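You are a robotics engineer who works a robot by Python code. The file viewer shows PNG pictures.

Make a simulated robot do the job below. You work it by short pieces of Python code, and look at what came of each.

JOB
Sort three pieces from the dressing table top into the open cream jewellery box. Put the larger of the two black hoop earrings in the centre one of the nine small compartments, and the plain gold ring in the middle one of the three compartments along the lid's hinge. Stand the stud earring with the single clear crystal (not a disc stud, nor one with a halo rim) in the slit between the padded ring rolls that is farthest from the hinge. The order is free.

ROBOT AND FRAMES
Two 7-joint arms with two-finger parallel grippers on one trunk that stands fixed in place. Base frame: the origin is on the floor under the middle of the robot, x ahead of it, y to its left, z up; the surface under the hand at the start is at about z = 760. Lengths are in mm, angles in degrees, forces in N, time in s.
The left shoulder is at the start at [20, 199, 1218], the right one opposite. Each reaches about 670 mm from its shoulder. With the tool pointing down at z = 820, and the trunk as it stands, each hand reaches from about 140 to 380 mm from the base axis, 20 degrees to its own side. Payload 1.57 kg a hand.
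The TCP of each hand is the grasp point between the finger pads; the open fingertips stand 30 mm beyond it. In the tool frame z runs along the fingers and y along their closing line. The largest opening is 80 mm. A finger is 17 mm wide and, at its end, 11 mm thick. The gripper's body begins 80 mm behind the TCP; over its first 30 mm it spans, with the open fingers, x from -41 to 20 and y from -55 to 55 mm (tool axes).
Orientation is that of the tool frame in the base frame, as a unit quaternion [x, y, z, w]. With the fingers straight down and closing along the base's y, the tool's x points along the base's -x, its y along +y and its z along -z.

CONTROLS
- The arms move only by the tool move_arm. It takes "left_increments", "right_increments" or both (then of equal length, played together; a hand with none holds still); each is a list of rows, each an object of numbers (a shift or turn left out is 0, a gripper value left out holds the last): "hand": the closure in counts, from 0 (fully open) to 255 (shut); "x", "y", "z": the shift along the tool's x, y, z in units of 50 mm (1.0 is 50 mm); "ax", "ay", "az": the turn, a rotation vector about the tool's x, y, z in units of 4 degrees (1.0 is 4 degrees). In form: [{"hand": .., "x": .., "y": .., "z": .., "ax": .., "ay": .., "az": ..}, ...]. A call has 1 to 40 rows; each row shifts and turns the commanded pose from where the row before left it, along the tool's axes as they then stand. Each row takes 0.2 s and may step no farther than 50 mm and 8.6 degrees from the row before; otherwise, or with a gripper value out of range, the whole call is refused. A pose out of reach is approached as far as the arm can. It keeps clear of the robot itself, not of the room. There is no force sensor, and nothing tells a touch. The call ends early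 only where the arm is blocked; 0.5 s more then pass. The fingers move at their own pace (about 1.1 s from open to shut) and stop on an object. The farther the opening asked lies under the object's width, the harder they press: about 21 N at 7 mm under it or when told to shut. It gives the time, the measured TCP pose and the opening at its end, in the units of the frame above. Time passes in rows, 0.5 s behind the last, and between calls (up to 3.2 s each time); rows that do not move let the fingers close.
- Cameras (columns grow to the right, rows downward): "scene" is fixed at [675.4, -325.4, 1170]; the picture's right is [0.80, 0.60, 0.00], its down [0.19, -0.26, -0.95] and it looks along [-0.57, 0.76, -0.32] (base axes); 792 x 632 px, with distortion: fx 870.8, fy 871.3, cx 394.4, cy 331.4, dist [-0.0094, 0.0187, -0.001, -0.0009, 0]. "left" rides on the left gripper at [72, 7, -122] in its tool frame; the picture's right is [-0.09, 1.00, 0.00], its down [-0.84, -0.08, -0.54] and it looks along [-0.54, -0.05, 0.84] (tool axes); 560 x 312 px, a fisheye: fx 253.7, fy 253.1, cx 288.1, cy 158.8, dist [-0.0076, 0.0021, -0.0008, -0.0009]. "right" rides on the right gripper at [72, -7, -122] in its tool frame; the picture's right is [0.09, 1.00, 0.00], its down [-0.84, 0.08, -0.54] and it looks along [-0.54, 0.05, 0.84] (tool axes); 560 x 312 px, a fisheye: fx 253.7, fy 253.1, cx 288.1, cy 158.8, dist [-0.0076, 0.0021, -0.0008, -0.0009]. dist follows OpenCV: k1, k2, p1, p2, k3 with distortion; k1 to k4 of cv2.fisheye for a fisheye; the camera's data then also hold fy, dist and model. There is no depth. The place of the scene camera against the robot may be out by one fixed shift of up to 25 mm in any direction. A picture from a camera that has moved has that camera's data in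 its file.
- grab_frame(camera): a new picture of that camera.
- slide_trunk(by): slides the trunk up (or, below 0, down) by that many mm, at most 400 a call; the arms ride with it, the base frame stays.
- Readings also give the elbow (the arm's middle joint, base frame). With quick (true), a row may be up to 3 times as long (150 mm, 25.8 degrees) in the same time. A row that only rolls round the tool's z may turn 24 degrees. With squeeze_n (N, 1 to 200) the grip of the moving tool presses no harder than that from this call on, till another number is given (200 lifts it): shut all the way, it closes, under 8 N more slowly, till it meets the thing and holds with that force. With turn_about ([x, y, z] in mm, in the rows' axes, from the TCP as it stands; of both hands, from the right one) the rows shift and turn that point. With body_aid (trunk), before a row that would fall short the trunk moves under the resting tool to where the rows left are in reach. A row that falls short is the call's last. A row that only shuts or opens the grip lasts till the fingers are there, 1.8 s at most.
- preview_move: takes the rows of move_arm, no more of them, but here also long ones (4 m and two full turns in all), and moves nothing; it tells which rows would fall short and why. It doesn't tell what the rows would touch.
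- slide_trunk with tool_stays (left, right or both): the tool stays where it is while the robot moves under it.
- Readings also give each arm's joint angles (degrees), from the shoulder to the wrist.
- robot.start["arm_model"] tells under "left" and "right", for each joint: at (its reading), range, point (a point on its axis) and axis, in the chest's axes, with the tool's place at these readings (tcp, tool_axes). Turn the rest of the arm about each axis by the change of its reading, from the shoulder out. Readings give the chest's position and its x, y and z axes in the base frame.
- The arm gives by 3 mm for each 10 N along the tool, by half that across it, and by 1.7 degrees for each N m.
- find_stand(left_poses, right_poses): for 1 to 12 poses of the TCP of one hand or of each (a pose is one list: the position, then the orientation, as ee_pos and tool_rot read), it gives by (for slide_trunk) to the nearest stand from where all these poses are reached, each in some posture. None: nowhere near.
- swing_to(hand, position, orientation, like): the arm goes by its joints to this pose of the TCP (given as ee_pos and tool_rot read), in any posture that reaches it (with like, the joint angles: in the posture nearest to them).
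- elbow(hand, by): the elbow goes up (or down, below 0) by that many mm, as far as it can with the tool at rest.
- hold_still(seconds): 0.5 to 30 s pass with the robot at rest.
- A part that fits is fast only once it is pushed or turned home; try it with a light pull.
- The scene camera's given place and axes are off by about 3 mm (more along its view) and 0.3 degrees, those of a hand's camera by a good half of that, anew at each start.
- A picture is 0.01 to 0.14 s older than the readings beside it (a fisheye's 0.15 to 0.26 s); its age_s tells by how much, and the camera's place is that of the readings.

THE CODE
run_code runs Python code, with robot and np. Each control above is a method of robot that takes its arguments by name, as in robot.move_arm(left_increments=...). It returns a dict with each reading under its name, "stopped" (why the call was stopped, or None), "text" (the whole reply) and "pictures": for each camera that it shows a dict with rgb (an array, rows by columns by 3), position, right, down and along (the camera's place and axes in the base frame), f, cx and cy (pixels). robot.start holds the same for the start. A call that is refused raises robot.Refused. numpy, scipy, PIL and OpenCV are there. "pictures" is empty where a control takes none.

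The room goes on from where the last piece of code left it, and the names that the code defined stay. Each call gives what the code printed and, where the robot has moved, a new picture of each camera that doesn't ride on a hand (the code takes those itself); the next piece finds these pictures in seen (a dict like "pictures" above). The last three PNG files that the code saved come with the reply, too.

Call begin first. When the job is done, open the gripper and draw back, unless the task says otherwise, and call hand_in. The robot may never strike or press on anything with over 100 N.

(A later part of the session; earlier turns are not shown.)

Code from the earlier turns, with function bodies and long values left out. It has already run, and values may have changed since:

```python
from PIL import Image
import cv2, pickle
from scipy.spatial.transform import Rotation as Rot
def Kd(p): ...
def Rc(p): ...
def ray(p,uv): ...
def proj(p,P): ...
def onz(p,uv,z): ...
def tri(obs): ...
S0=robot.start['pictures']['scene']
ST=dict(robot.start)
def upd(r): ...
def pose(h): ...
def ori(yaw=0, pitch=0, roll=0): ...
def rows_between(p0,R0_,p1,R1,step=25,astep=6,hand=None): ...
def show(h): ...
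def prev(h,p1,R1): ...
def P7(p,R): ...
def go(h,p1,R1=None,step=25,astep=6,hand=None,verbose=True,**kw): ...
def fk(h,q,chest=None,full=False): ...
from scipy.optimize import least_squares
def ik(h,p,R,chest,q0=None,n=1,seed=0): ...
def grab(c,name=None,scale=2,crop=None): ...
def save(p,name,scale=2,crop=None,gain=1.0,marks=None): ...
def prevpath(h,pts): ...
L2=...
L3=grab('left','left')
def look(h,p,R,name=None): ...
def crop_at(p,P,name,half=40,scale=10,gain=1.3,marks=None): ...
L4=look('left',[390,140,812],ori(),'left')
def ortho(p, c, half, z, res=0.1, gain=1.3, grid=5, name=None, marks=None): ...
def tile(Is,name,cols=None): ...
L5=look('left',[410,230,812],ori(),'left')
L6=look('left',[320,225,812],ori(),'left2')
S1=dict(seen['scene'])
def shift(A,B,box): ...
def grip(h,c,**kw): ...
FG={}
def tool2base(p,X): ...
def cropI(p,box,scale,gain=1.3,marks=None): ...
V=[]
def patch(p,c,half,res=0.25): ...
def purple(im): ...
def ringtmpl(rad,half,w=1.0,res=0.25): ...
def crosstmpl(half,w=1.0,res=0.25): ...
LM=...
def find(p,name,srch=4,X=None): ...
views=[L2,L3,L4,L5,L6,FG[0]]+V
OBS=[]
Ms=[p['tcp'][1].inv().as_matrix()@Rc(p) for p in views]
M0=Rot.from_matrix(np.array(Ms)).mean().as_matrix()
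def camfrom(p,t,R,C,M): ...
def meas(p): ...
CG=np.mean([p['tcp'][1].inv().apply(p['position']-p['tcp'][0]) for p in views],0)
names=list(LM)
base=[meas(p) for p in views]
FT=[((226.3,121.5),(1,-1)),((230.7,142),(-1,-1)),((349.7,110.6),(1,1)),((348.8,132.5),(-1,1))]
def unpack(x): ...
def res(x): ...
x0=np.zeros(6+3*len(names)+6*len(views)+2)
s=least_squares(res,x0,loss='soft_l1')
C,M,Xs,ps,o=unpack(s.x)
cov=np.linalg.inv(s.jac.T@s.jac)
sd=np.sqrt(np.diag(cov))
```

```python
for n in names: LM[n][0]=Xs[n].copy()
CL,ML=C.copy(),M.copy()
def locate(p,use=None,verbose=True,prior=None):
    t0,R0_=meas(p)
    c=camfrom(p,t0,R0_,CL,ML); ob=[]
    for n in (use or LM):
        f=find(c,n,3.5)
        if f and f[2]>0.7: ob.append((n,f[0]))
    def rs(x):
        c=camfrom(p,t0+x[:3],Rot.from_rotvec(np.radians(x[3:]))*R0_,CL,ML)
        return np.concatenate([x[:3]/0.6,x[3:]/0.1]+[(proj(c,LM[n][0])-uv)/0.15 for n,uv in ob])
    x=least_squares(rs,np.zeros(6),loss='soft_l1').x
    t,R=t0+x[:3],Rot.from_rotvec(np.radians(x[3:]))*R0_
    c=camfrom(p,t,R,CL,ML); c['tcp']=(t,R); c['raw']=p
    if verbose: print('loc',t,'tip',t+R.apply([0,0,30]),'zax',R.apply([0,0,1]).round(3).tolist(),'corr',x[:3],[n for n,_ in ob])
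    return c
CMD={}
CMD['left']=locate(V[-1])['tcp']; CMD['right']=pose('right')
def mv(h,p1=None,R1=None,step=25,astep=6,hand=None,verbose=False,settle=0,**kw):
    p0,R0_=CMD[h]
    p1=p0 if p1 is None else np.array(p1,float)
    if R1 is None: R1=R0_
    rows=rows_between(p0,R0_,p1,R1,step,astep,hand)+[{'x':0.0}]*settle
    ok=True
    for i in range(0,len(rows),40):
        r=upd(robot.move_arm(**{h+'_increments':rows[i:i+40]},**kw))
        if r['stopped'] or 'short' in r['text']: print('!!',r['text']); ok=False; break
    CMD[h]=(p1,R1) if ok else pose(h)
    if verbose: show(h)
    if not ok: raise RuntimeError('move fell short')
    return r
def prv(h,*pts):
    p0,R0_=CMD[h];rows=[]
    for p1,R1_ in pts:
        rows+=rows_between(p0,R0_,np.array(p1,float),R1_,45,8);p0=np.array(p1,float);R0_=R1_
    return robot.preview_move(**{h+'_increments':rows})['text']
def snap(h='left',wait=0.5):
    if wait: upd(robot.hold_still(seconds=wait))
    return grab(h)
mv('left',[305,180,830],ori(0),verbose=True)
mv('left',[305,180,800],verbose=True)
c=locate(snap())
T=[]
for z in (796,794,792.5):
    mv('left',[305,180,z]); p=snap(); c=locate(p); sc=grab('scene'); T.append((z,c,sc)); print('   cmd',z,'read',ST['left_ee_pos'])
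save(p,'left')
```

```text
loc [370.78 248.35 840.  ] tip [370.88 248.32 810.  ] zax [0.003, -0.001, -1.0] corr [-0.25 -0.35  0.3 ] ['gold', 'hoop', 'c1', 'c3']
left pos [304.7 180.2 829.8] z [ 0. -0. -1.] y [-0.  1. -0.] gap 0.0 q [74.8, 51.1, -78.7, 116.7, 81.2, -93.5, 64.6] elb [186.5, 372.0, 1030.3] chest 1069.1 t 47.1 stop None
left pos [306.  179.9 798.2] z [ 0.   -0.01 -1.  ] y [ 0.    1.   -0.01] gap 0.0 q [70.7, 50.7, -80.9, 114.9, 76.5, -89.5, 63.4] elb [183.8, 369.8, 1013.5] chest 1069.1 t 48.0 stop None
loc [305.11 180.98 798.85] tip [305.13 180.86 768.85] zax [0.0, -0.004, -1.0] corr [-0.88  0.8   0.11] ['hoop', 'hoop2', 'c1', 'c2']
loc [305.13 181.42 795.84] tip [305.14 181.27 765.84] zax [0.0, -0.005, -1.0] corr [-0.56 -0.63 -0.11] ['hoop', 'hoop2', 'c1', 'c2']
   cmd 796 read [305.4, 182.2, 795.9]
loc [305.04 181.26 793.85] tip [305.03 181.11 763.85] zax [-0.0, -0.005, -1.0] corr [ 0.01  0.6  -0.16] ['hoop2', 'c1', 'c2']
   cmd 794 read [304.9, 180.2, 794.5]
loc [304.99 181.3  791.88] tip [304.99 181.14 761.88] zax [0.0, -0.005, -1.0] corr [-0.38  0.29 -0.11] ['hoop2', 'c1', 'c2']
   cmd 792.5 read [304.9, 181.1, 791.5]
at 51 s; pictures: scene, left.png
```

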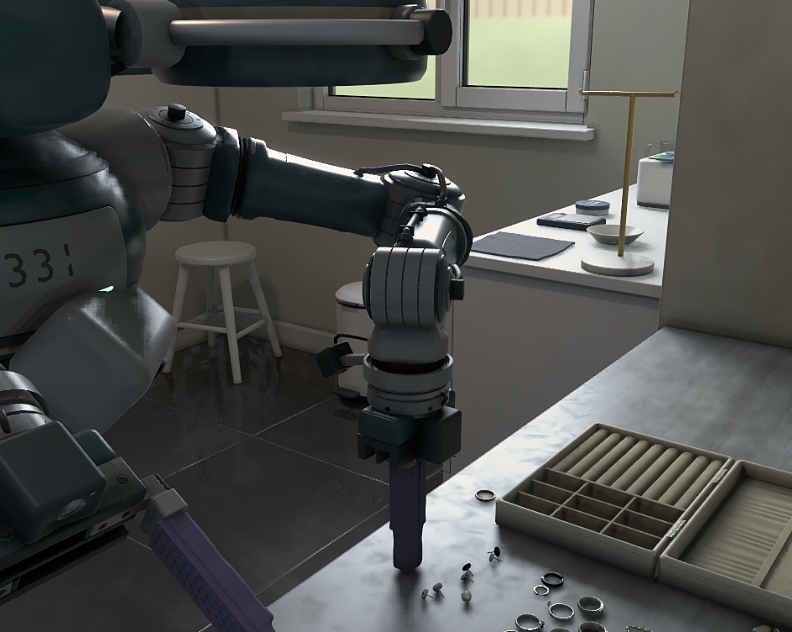

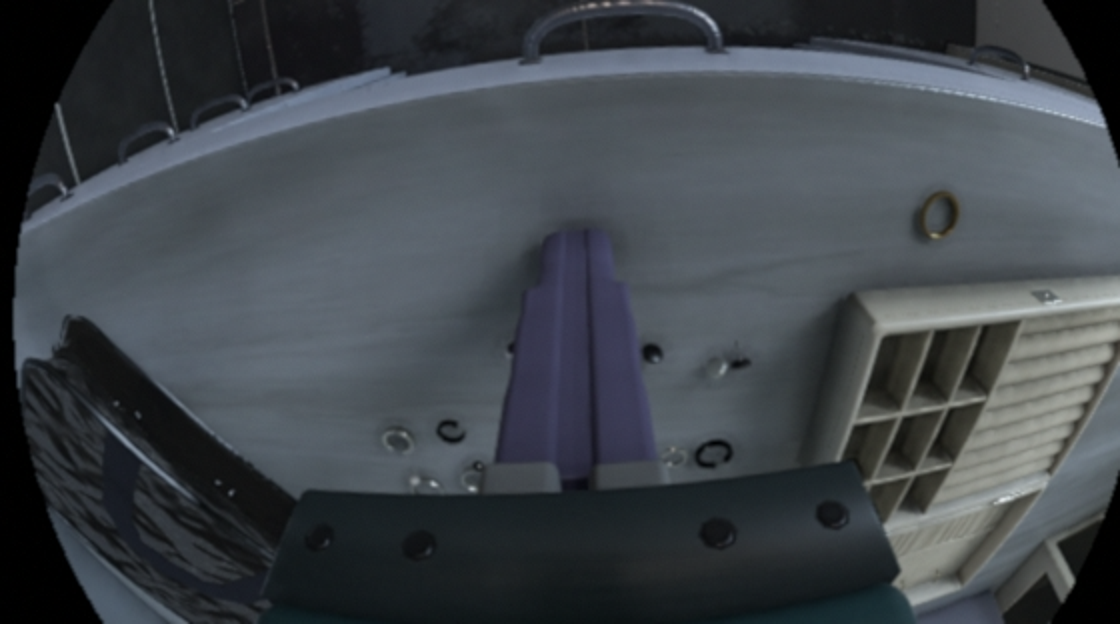

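```python
S2=dict(seen['scene'])
tile([cropI(S1,(400,470,640,632),4,1.1),cropI(S2,(400,470,640,632),4,1.1)],'cmp',1)
g=onz(c,(470,107.5),760.8); print(g, onz(S2,(484.7,495),755.4), onz(S0,(444.7,541),755.4))
LM['gold'][0]=g
print(find(c,'gold'))
for z,cc,sc in T: print(z,find(cc,'gold'))
ortho(c,g,25,760.8,name='o')
```

```text
[296.87 321.99 760.8 ] [302.24 321.31 755.4 ] [316.13 230.94 755.4 ]
(array([469.28, 107.45]), array([296.83, 321.2 , 760.8 ]), 0.8846839070320129)
796 (array([466.46, 105.34]), array([296.89, 321.22, 760.8 ]), 0.8858411312103271)
794 (array([467.87, 106.42]), array([296.79, 321.16, 760.8 ]), 0.8889774680137634)
792.5 (array([469.28, 107.45]), array([296.83, 321.2 , 760.8 ]), 0.8846839070320129)
at 51 s; pictures: cmp.png, o.png
```

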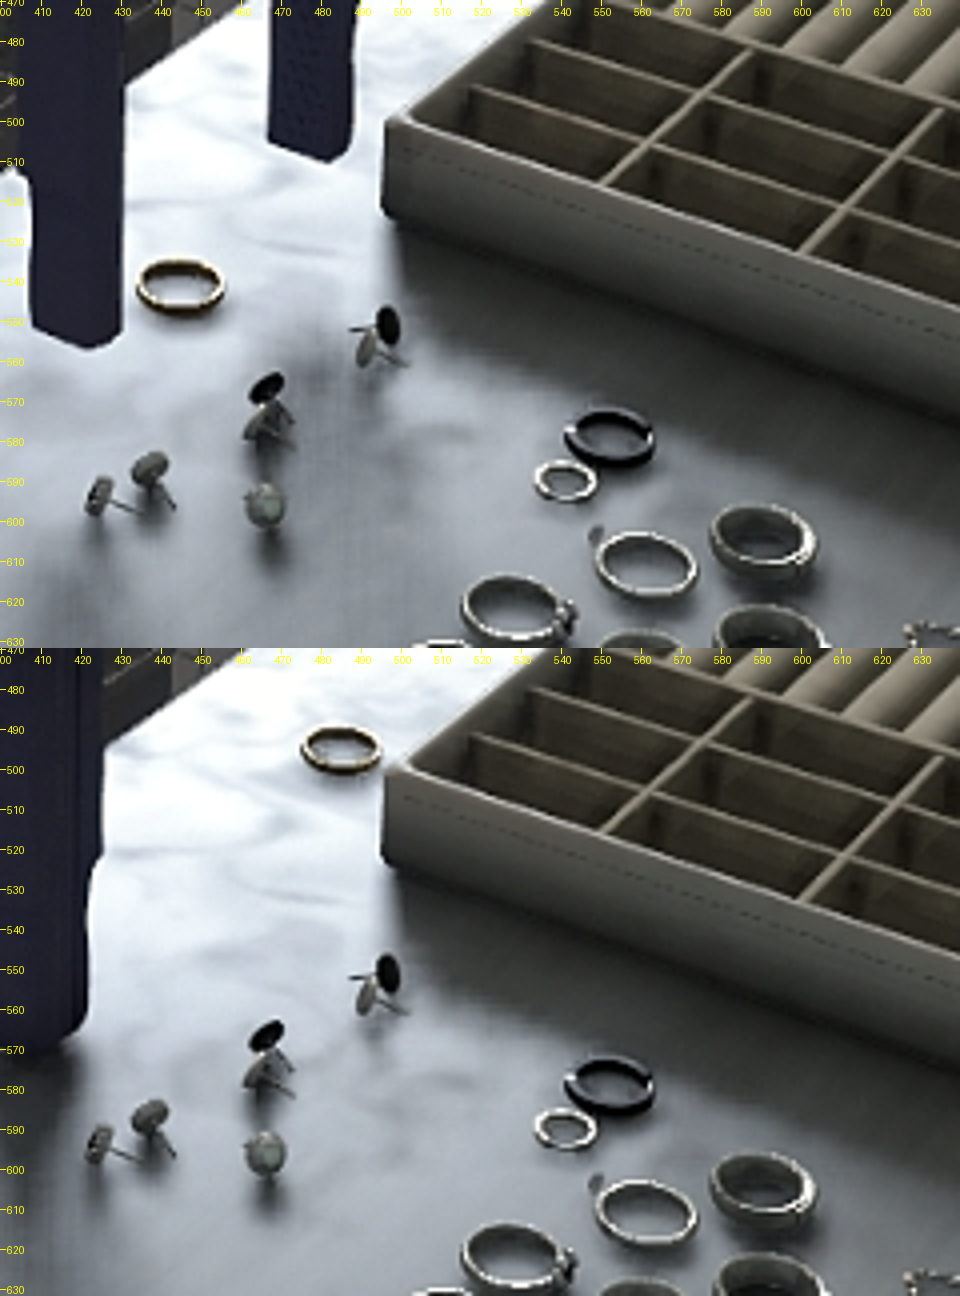

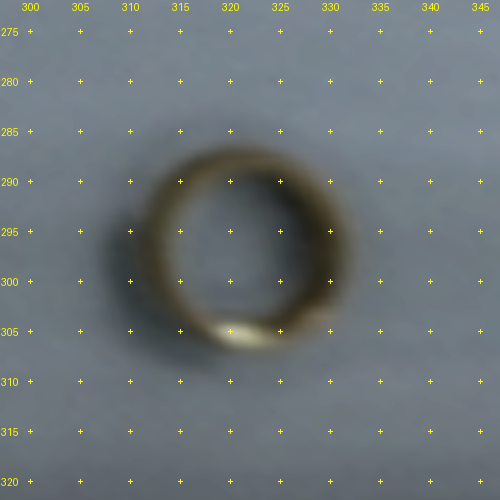

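```python
LM['gold'][0]=np.array([296.83,321.2,760.8])
def tipshift(A,B,box):
    return shift(A,B,box)
ref=T[-1][2]
for z in (791.5,790.5,789.5,788.5):
    mv('left',[305,180,z]); p=snap(); c=locate(p); sc=grab('scene'); T.append((z,c,sc)); print('   cmd',z,'read',ST['left_ee_pos'],'scene',shift(ref,sc,(370,400,465,470)))
    if c['tcp'][0][2]-z>1.0: break
```

```text
loc [305.07 181.13 790.77] tip [305.07 181.   760.77] zax [-0.0, -0.004, -1.0] corr [-0.18 -0.12 -0.27] ['gold', 'hoop2', 'c1', 'c2']
   cmd 791.5 read [305.2, 180.7, 790.7] scene [-0.08  1.21]
loc [305.1  181.13 790.82] tip [305.1  181.01 760.82] zax [0.0, -0.004, -1.0] corr [-0.17 -0.11 -0.28] ['gold', 'hoop2', 'c1', 'c2']
   cmd 790.5 read [305.2, 180.7, 790.8] scene [-0.03  1.17]
loc [304.17 180.61 789.9 ] tip [304.15 180.45 759.9 ] zax [-0.001, -0.005, -1.0] corr [ 0.84 -0.19 -0.42] ['gold', 'hoop2', 'c1', 'c2']
   cmd 789.5 read [303.4, 180.0, 790.4] scene [-1.41  2.45]
loc [304.29 180.5  789.76] tip [304.26 180.37 759.76] zax [-0.001, -0.004, -1.0] corr [ 0.87 -0.32 -0.4 ] ['gold', 'hoop2', 'c1', 'c2']
   cmd 788.5 read [303.5, 180.1, 790.3] scene [-1.3   2.64]
at 55 s; pictures: scene
```

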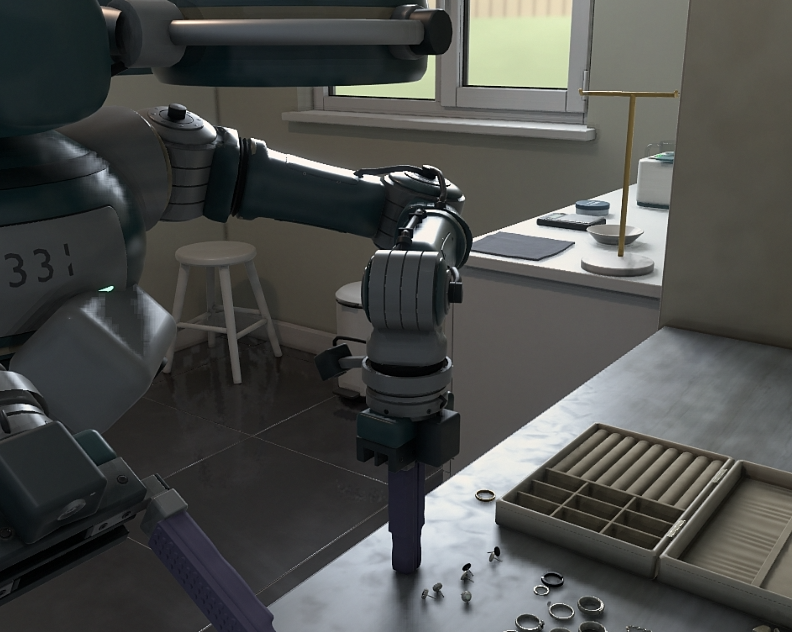

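```python
for z in (787.5,786.5):
    mv('left',[305,180,z]); p=snap(); c=locate(p); sc=grab('scene'); T.append((z,c,sc)); print('   cmd',z,'read',ST['left_ee_pos'],'scene',shift(ref,sc,(370,400,465,470)))
    if c['tcp'][0][2]-z>2.5: break
tile([cropI(t[2],(380,540,440,590),6,1.5) for t in T[2:]],'cmp',4)
mv('left',[305,180,800]); c=locate(snap())
```

```text
loc [304.27 180.52 789.65] tip [304.24 180.45 759.65] zax [-0.001, -0.002, -1.0] corr [ 0.6  -0.08 -0.21] ['gold', 'hoop2', 'c1', 'c2']
   cmd 787.5 read [303.6, 180.0, 790.3] scene [-1.32  2.88]
loc [304.29 180.5  789.68] tip [304.27 180.38 759.68] zax [-0.001, -0.004, -1.0] corr [ 0.64 -0.1  -0.21] ['gold', 'hoop2', 'c1', 'c2']
   cmd 786.5 read [303.6, 180.0, 790.3] scene [-1.24  2.76]
loc [304.75 179.96 800.33] tip [304.78 179.82 770.33] zax [0.001, -0.005, -1.0] corr [0.74 0.95 0.02] ['gold', 'hoop', 'hoop2', 'c1', 'c2']
at 58 s; pictures: scene, cmp.png
```

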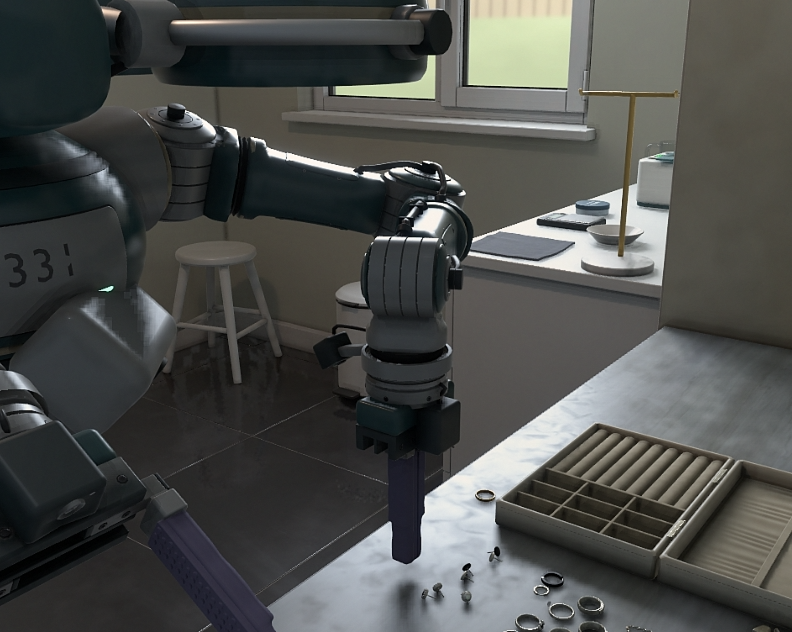

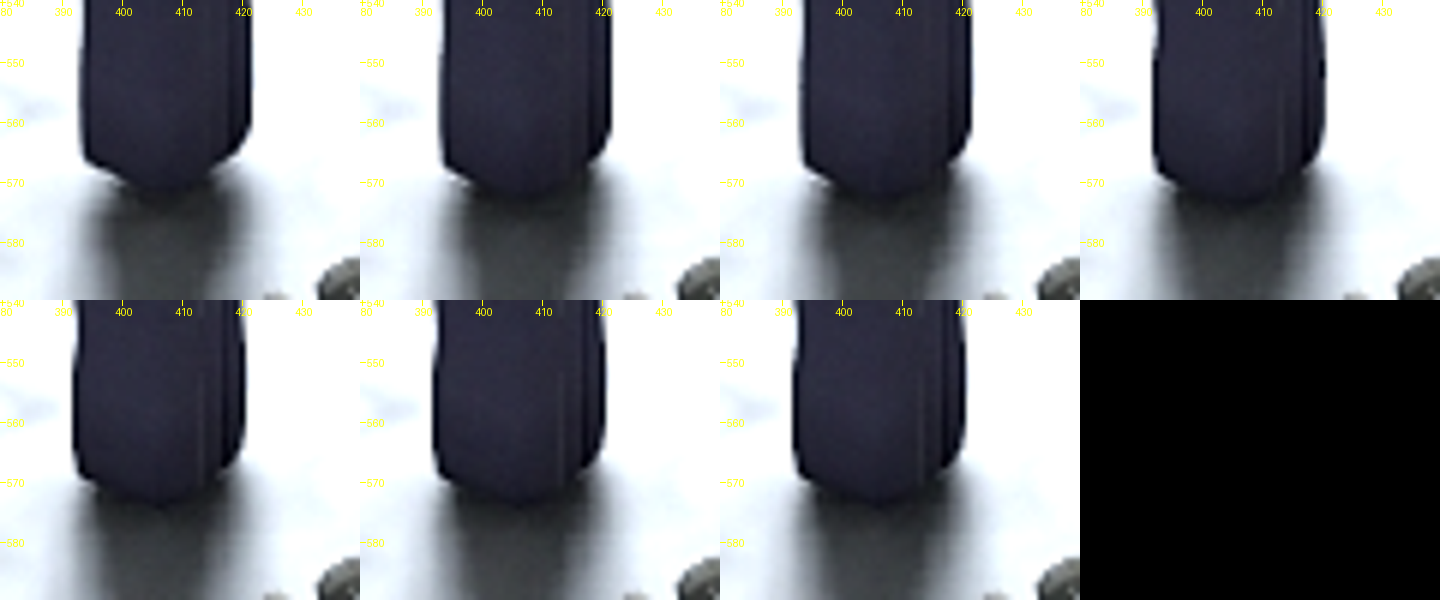

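```python
ZT=759.8
def lean(R,ax,deg): return Rot.from_euler(ax,deg,degrees=True)*R
def tcp_for_tip(tip,R): return np.array(tip,float)-R.apply([0,0,30])
for yaw in (90,-90):
  for a,b in [(0,0),(0,5),(0,10),(2,0),(2,5),(3,0),(4,0),(4,5),(6,0)]:
    R=lean(lean(ori(yaw),'y',-a),'x',b)
    P=tcp_for_tip([450.4,328.5,768],R)
    print(yaw,a,b,R.apply([0,0,1]).round(2),robot.find_stand(left_poses=[P7(P,R),P7(P+[0,0,30],R)])['text'], np.round(np.hypot(*(P-R.apply([0,0,210])-[20.8,199,0])[:2]),1))
  break
VC=[locate(p,use=['hoop','hoop2','c1','c2','c3','c4'],verbose=False) for p in V]
tile([ortho(VC[i],(403,329),(82,52),781,res=0.2,grid=10) for i in (0,1,4)],'o',3)
```

```text
90 0 0 [ 0.  0. -1.] by: None 448.7
90 0 5 [ 0.    0.09 -1.  ] by: None 443.1
90 0 10 [ 0.    0.17 -0.98] by: None 438.5
90 2 0 [ 0.03  0.   -1.  ] by: None 440.7
90 2 5 [ 0.03  0.09 -1.  ] by: None 435.0
90 3 0 [ 0.05  0.   -1.  ] by: None 436.7
90 4 0 [ 0.07  0.   -1.  ] by: 0.0 432.7
90 4 5 [ 0.07  0.09 -0.99] by: 0.0 426.9
90 6 0 [ 0.1   0.   -0.99] by: 0.0 424.7
at 58 s; pictures: scene, o.png
```

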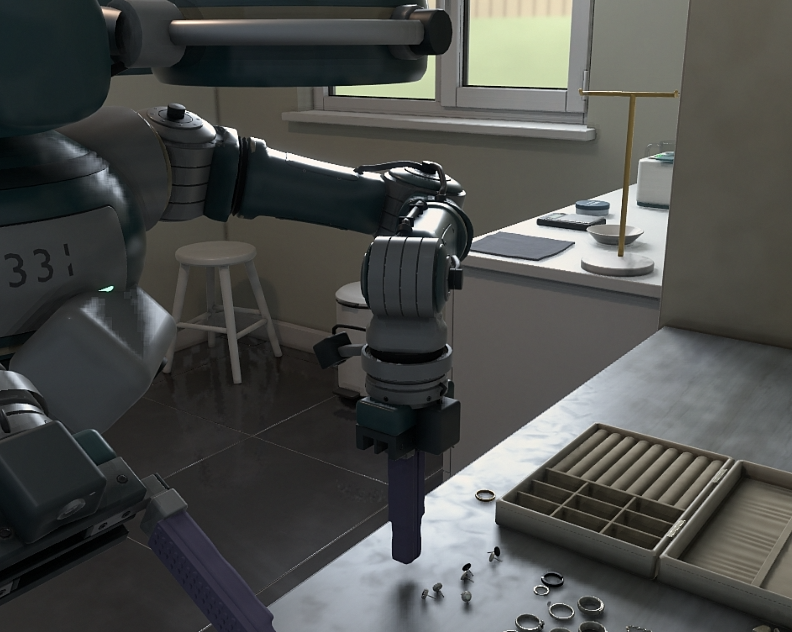

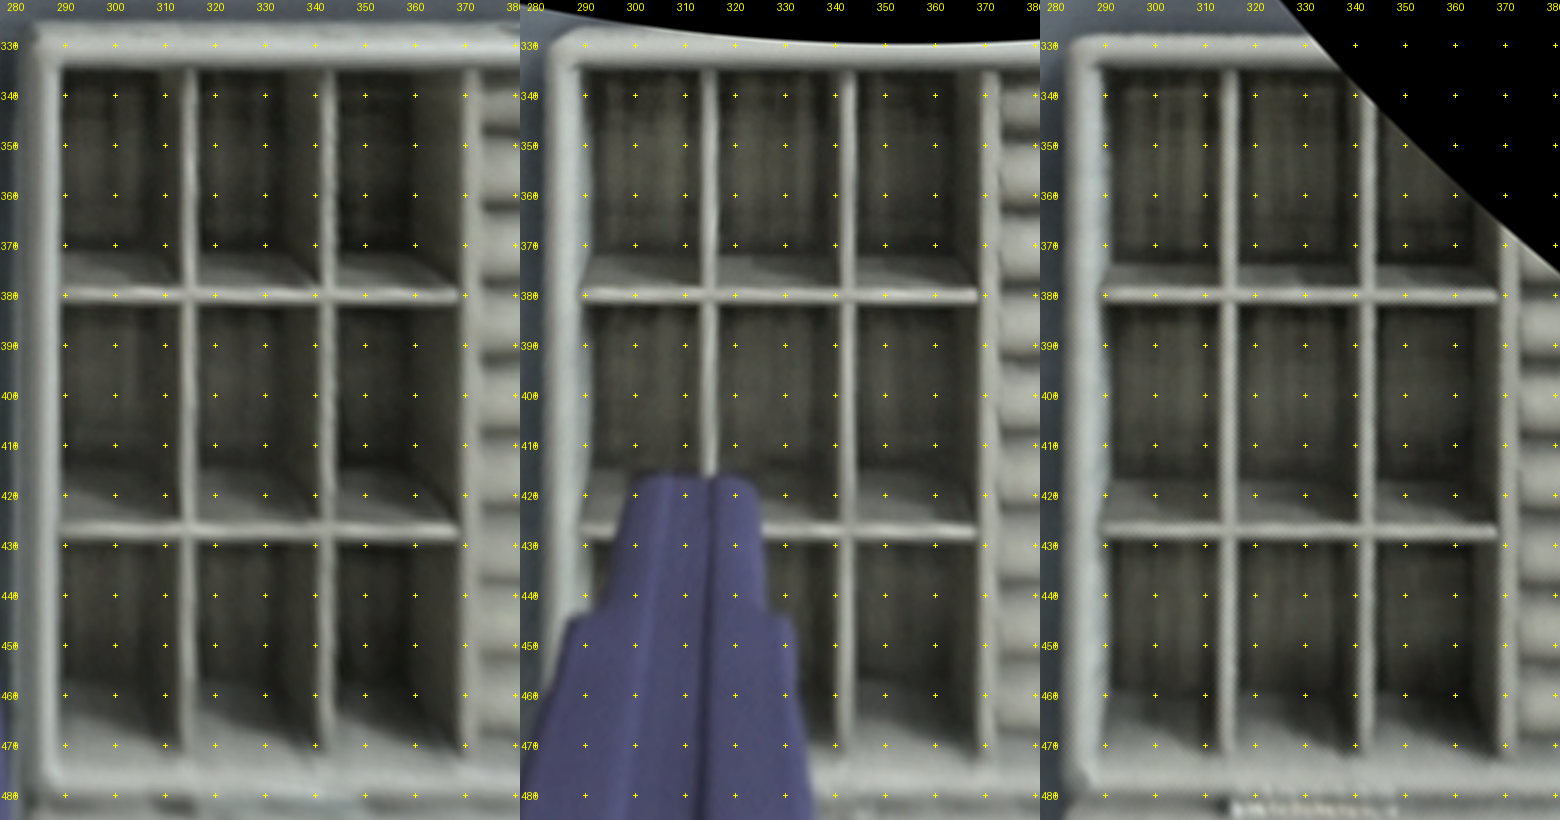

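```python
mv('left',[300,200,830]); 
mv('left',[296.8,321.2,830],hand=155)
mv('left',[296.8,321.2,800],verbose=True)
c=locate(snap()); print(find(c,'gold'))
def pads(c,gap,zs=(30,)):
    t,R=c['tcp']; return [t+R.apply([sx*8.3,sy*(gap/2+1),z]) for sx in(1,-1) for sy in(1,-1) for z in zs]
def viewtip(c,name='tip',scale=8,box=(225,70,355,175),marks=None,gain=1.4):
    I=cropI(c,box,scale,gain,marks); I.save(name+'.png'); return I
viewtip(c,marks=proj(c,np.array(pads(c,ST['left_finger_gap']))))
```

```text
left pos [296.4 320.7 799.7] z [ 0. -0. -1.] y [ 0.  1. -0.] gap 30.8 q [66.2, 75.2, -76.4, 109.6, 81.4, -83.0, 34.2] elb [100.7, 424.6, 1042.6] chest 1069.1 t 61.3 stop None
loc [296.41 322.03 799.99] tip [296.4  321.93 769.99] zax [-0.0, -0.003, -1.0] corr [ 0.37  0.69 -0.22] ['gold', 'c1']
(array([287.21, 121.21]), array([296.8 , 321.12, 760.8 ]), 0.9321590065956116)
at 62 s; pictures: scene, tip.png
```

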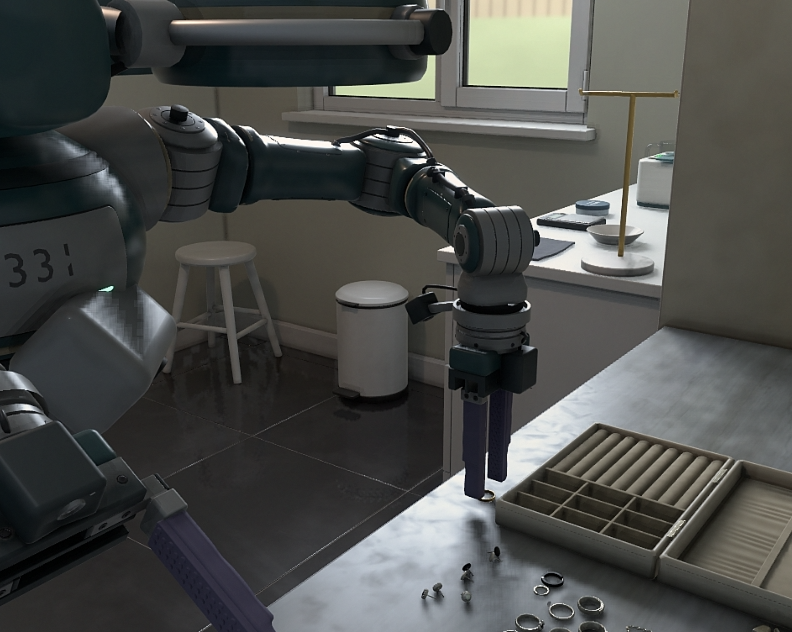

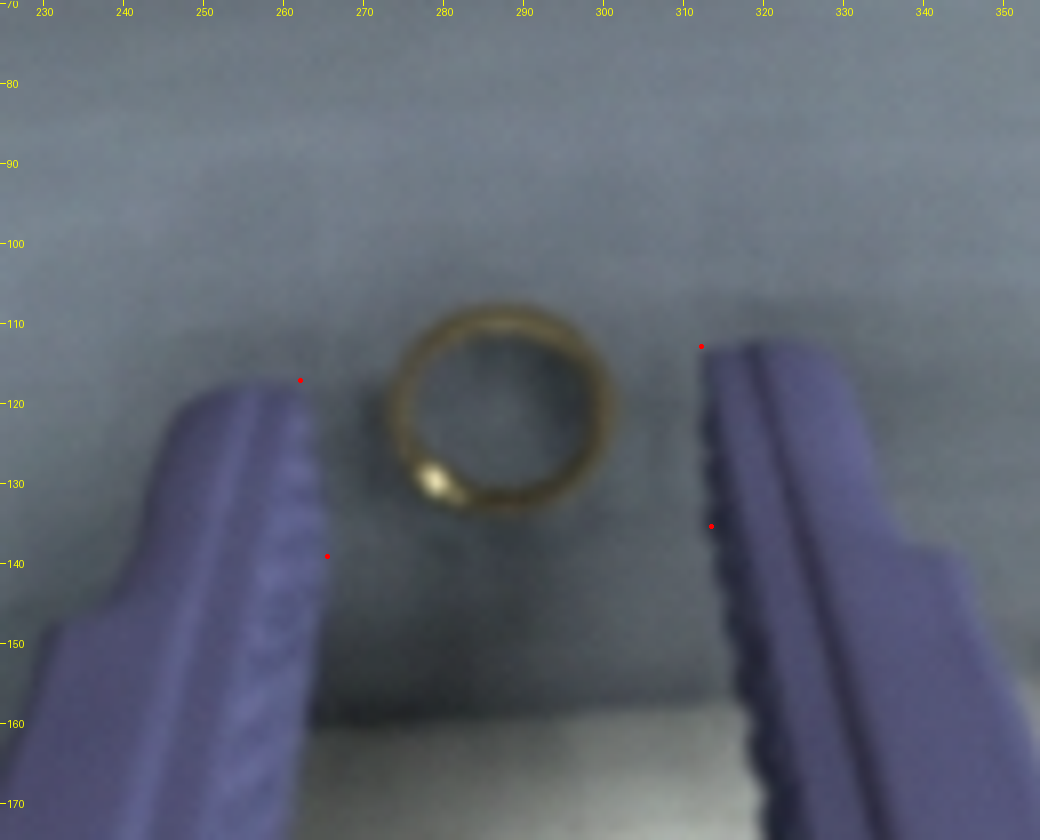

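```python
mv('left',[297.0,320.6,790.3],step=4)
c=locate(snap()); print(find(c,'gold'))
A=viewtip(c,scale=5)
if c['tcp'][0][2]<790.9:
    grip('left',255,squeeze_n=8)
    c=locate(snap(),use=['c1','c2','hoop']); show('left')
    B=viewtip(c,scale=5); tile([A,B],'tip')
```

```text
loc [296.82 321.84 790.49] tip [296.86 321.7  760.49] zax [0.001, -0.004, -1.0] corr [0.21 0.81 0.5 ] ['gold', 'hoop2']
(array([287.49, 126.47]), array([296.82, 321.18, 760.8 ]), 0.9344518780708313)
count 255 gap 19.0
loc [296.62 321.04 790.04] tip [296.65 320.92 760.04] zax [0.001, -0.004, -1.0] corr [0. 0. 0.] []
left pos [295.8 320.1 789.2] z [ 0. -0. -1.] y [ 0.  1. -0.] gap 19.0 q [68.3, 75.0, -80.9, 109.0, 80.9, -80.4, 34.3] elb [103.4, 421.8, 1043.3] chest 1069.1 t 65.4 stop None
at 65 s; pictures: scene, tip.png
```

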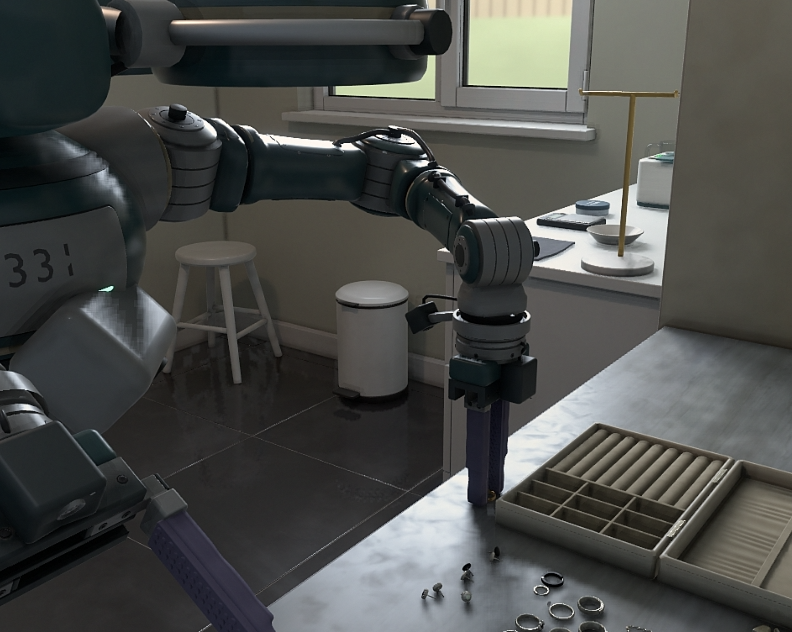

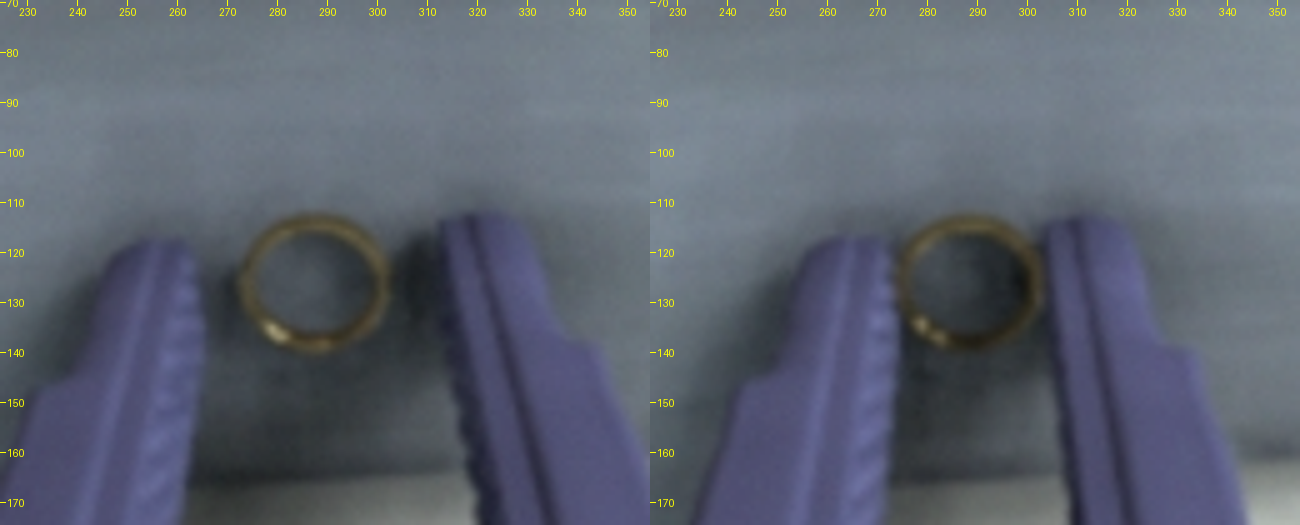

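```python
gold=LM.pop('gold')
mv('left',[297,320.6,800],step=3); mv('left',[297,320.6,835],step=10,verbose=True)
A=viewtip(snap(),scale=5)
RP=lean(ori(90),'y',-4.5)
P=tcp_for_tip([450.5,328.6,802],RP)
t=prv('left',([380,325,838],RP),(P,RP),(tcp_for_tip([450.5,328.6,778],RP),RP));print(t)
if 'every' in t and ST['left_finger_gap']>17:
    mv('left',[380,325,838],RP,step=15,astep=6); mv('left',P,RP,step=12,verbose=True)
    c=locate(snap()); B=viewtip(c,scale=5); tile([A,B],'tip'); save(c,'left')
```

```text
left pos [296.2 321.9 836.8] z [ 0. -0. -1.] y [ 0.  1. -0.] gap 18.7 q [73.3, 76.6, -76.5, 111.4, 85.6, -88.7, 34.5] elb [98.6, 427.7, 1051.9] chest 1069.1 t 67.8 stop None
every row is in reach
left pos [448.3 329.9 831.4] z [ 0.08 -0.   -1.  ] y [-1.    0.   -0.08] gap 18.7 q [79.7, 43.4, -75.6, 55.0, 79.0, -87.2, 100.4] elb [211.3, 346.9, 1039.8] chest 1067.4 t 73.5 stop None
loc [448.04 329.93 832.  ] tip [450.38 329.85 802.1 ] zax [0.078, -0.003, -0.997] corr [-0.31  0.    0.02] ['c1', 'c2', 'c3']
at 74 s; pictures: scene, tip.png, left.png
```

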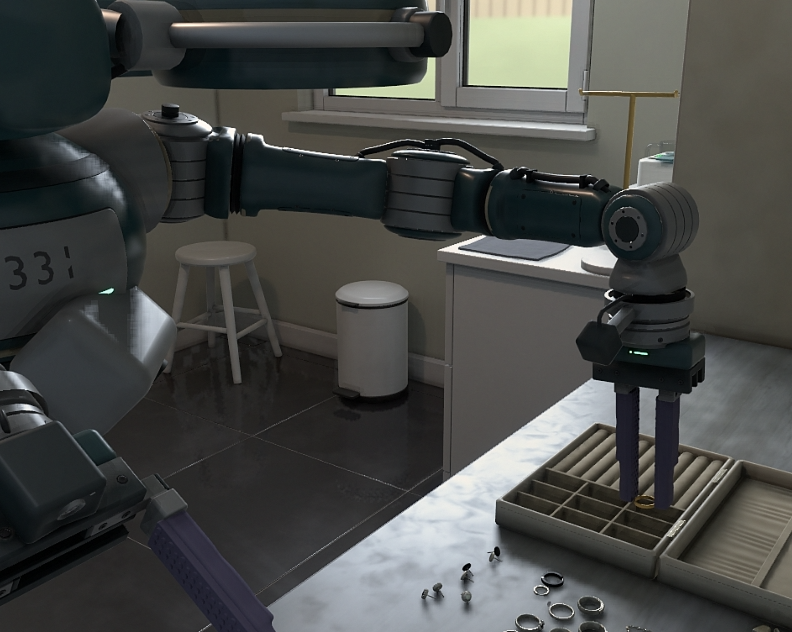

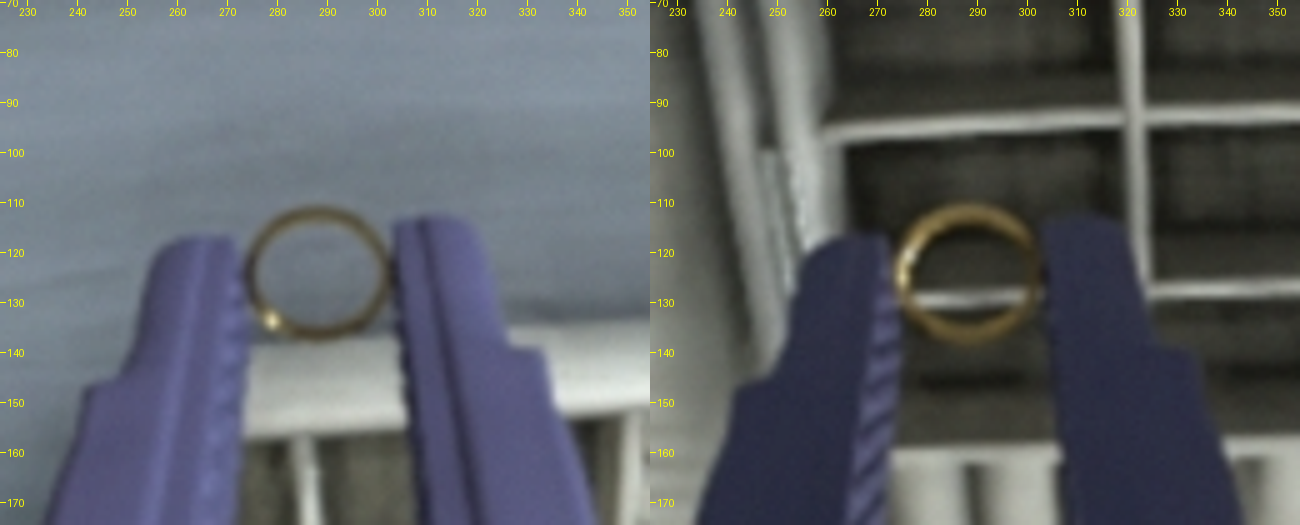

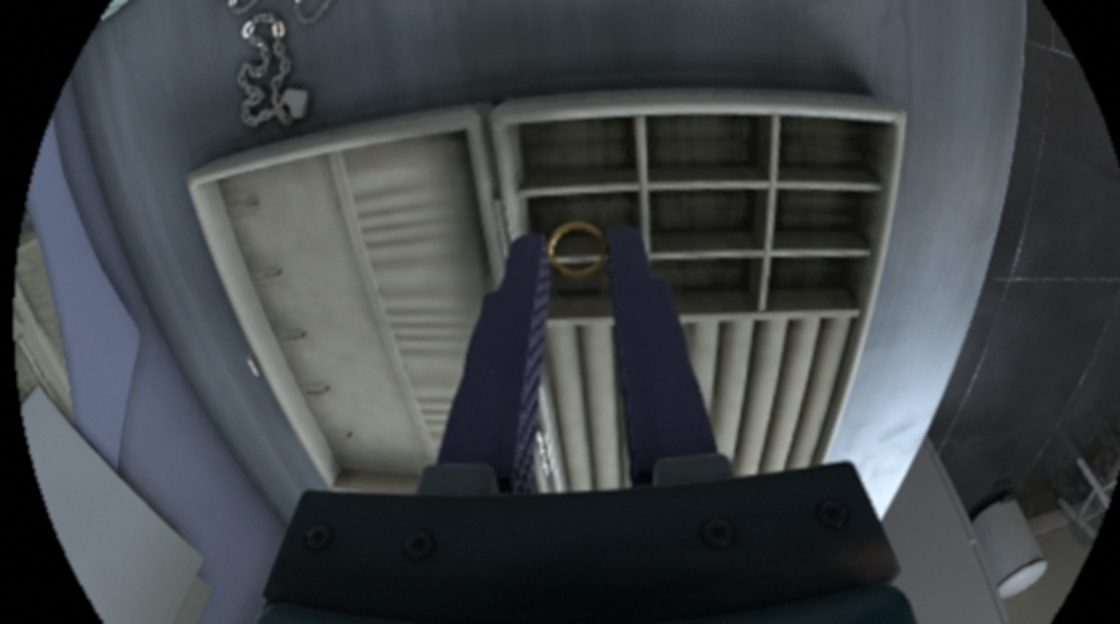

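```python
mv('left',tcp_for_tip([450.3,328.2,786],RP),step=5)
c=locate(snap()); 
A=viewtip(c,scale=7); sc=grab('scene'); B=cropI(sc,(600,470,705,575),7,1.5); tile([A,B],'tip')
```

```text
loc [446.93 329.4  816.43] tip [449.31 329.27 786.53] zax [0.079, -0.004, -0.997] corr [ 0.16  0.08 -0.19] ['c1', 'c2', 'c3']
at 76 s; pictures: scene, tip.png
```

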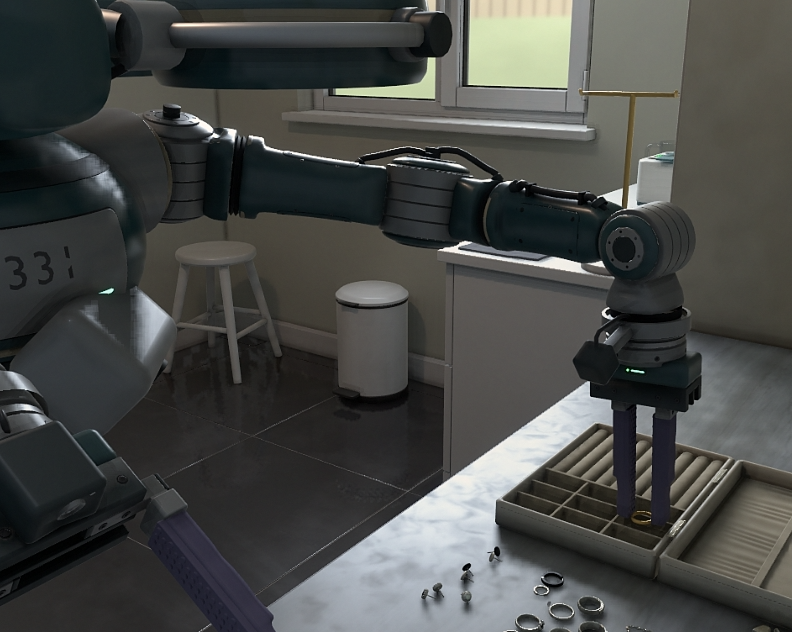

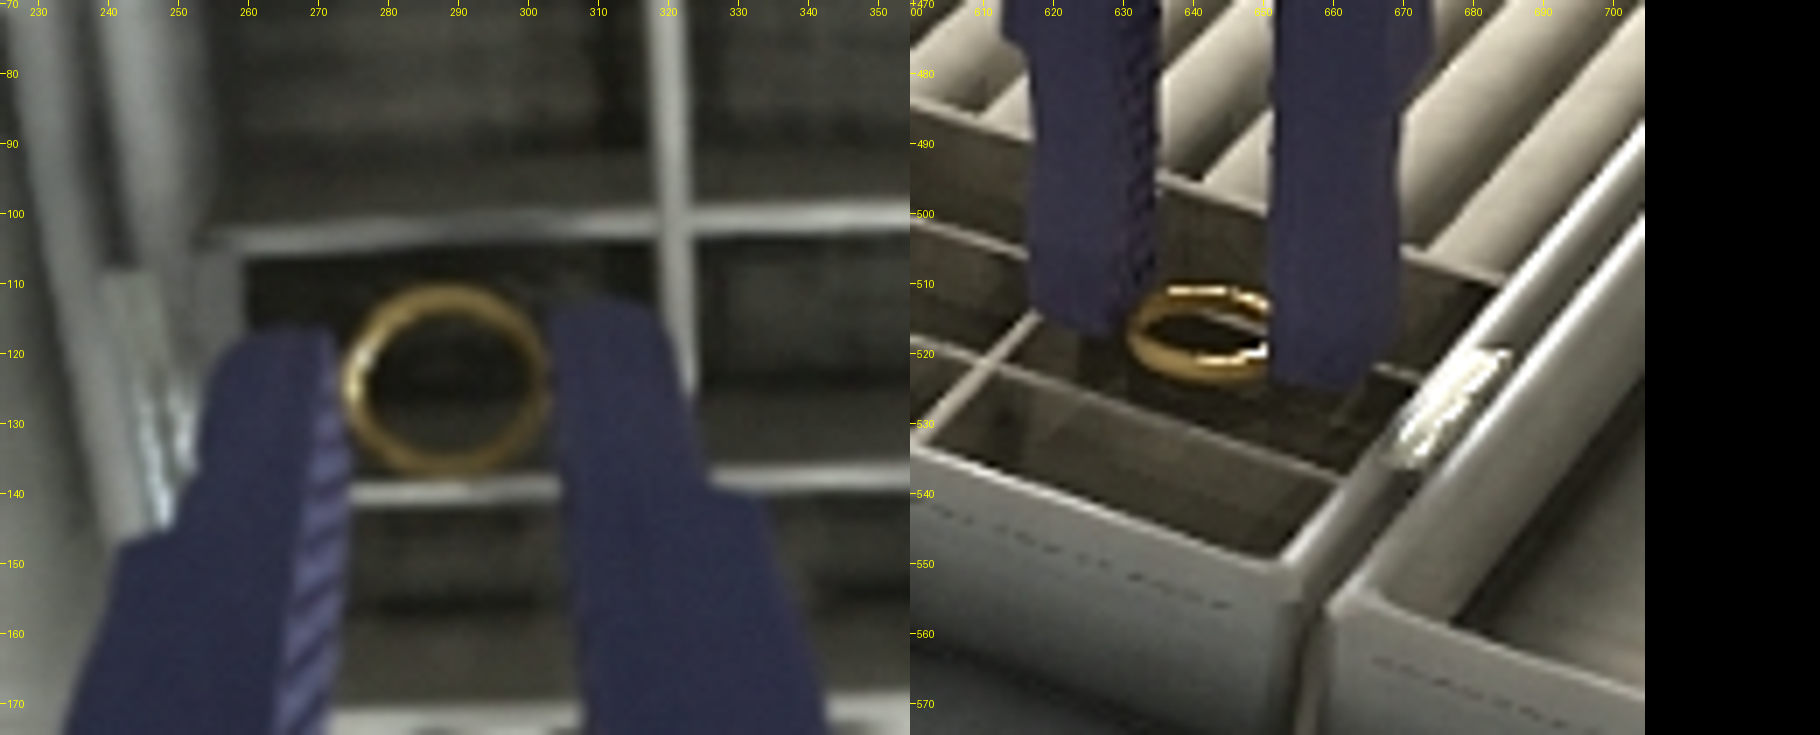

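```python
mv('left',tcp_for_tip([451.3,328.2,779.5],RP),step=3)
c=locate(snap()); 
A=viewtip(c,scale=7); sc=grab('scene'); B=cropI(sc,(600,470,705,575),7,1.5); tile([A,B],'tip')
print(shift(S1,sc,(520,480,600,540)))
```

```text
loc [448.8  329.36 809.68] tip [451.18 329.22 779.77] zax [0.079, -0.005, -0.997] corr [ 0.53  0.39 -0.27] ['c1', 'c2', 'c3']
[-0.04  0.04]
at 77 s; pictures: scene, tip.png
```

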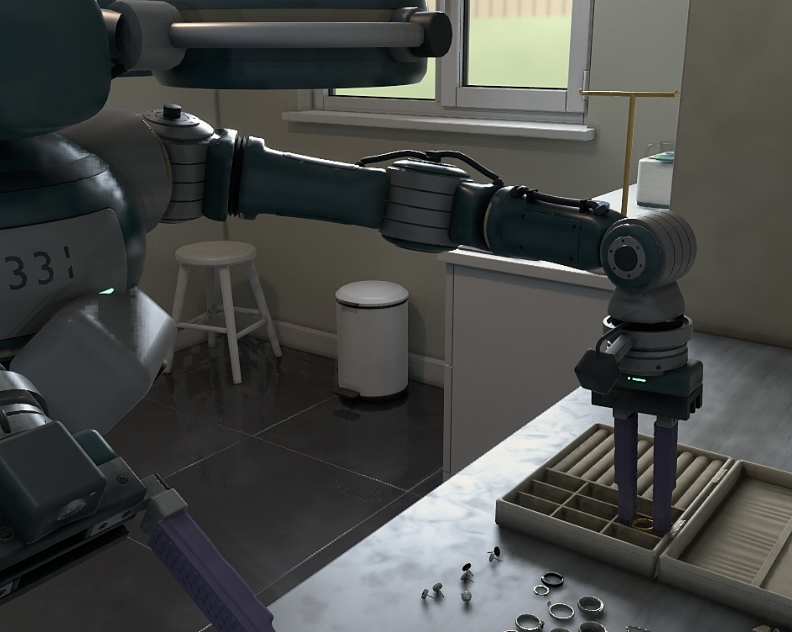

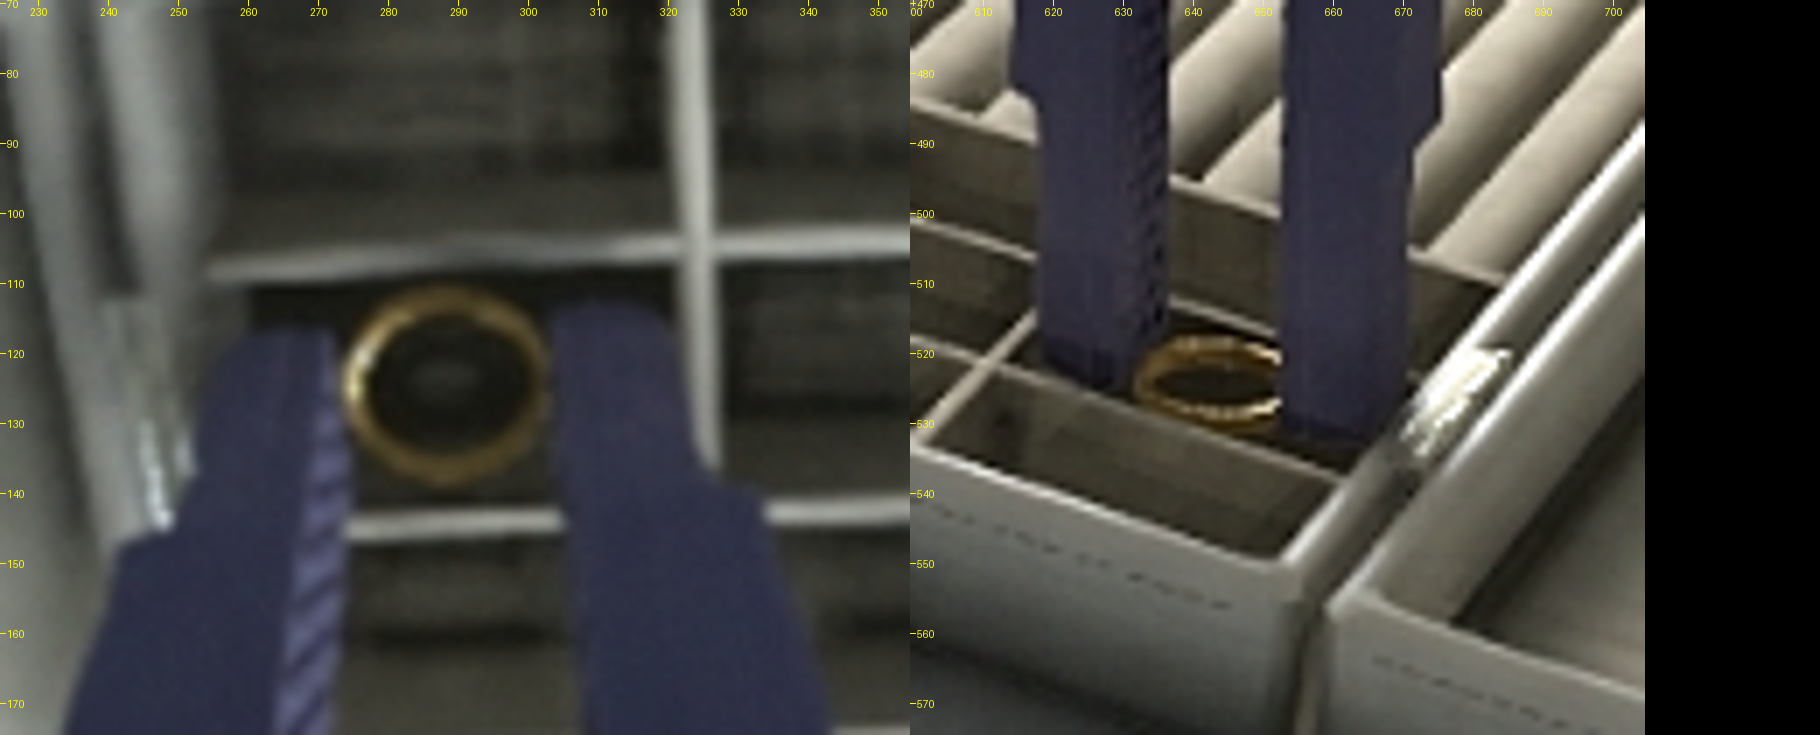

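```python
mv('left',tcp_for_tip([451.1,328.2,777.8],RP),step=3)
c=locate(snap())
grip('left',186)
c=locate(snap()); 
A=viewtip(c,scale=7); sc=grab('scene'); B=cropI(sc,(600,470,705,575),7,1.5); tile([A,B],'tip')
print(shift(S1,sc,(520,480,600,540)))
```

```text
loc [449.36 328.78 807.85] tip [451.75 328.66 777.94] zax [0.08, -0.004, -0.997] corr [ 0.54  0.71 -0.21] ['c1', 'c2', 'c3']
count 186 gap 21.1
loc [448.82 328.81 807.81] tip [451.2  328.68 777.91] zax [0.079, -0.004, -0.997] corr [ 0.06  0.69 -0.25] ['c1', 'c2', 'c3']
[0.39 0.25]
at 80 s; pictures: scene, tip.png
```

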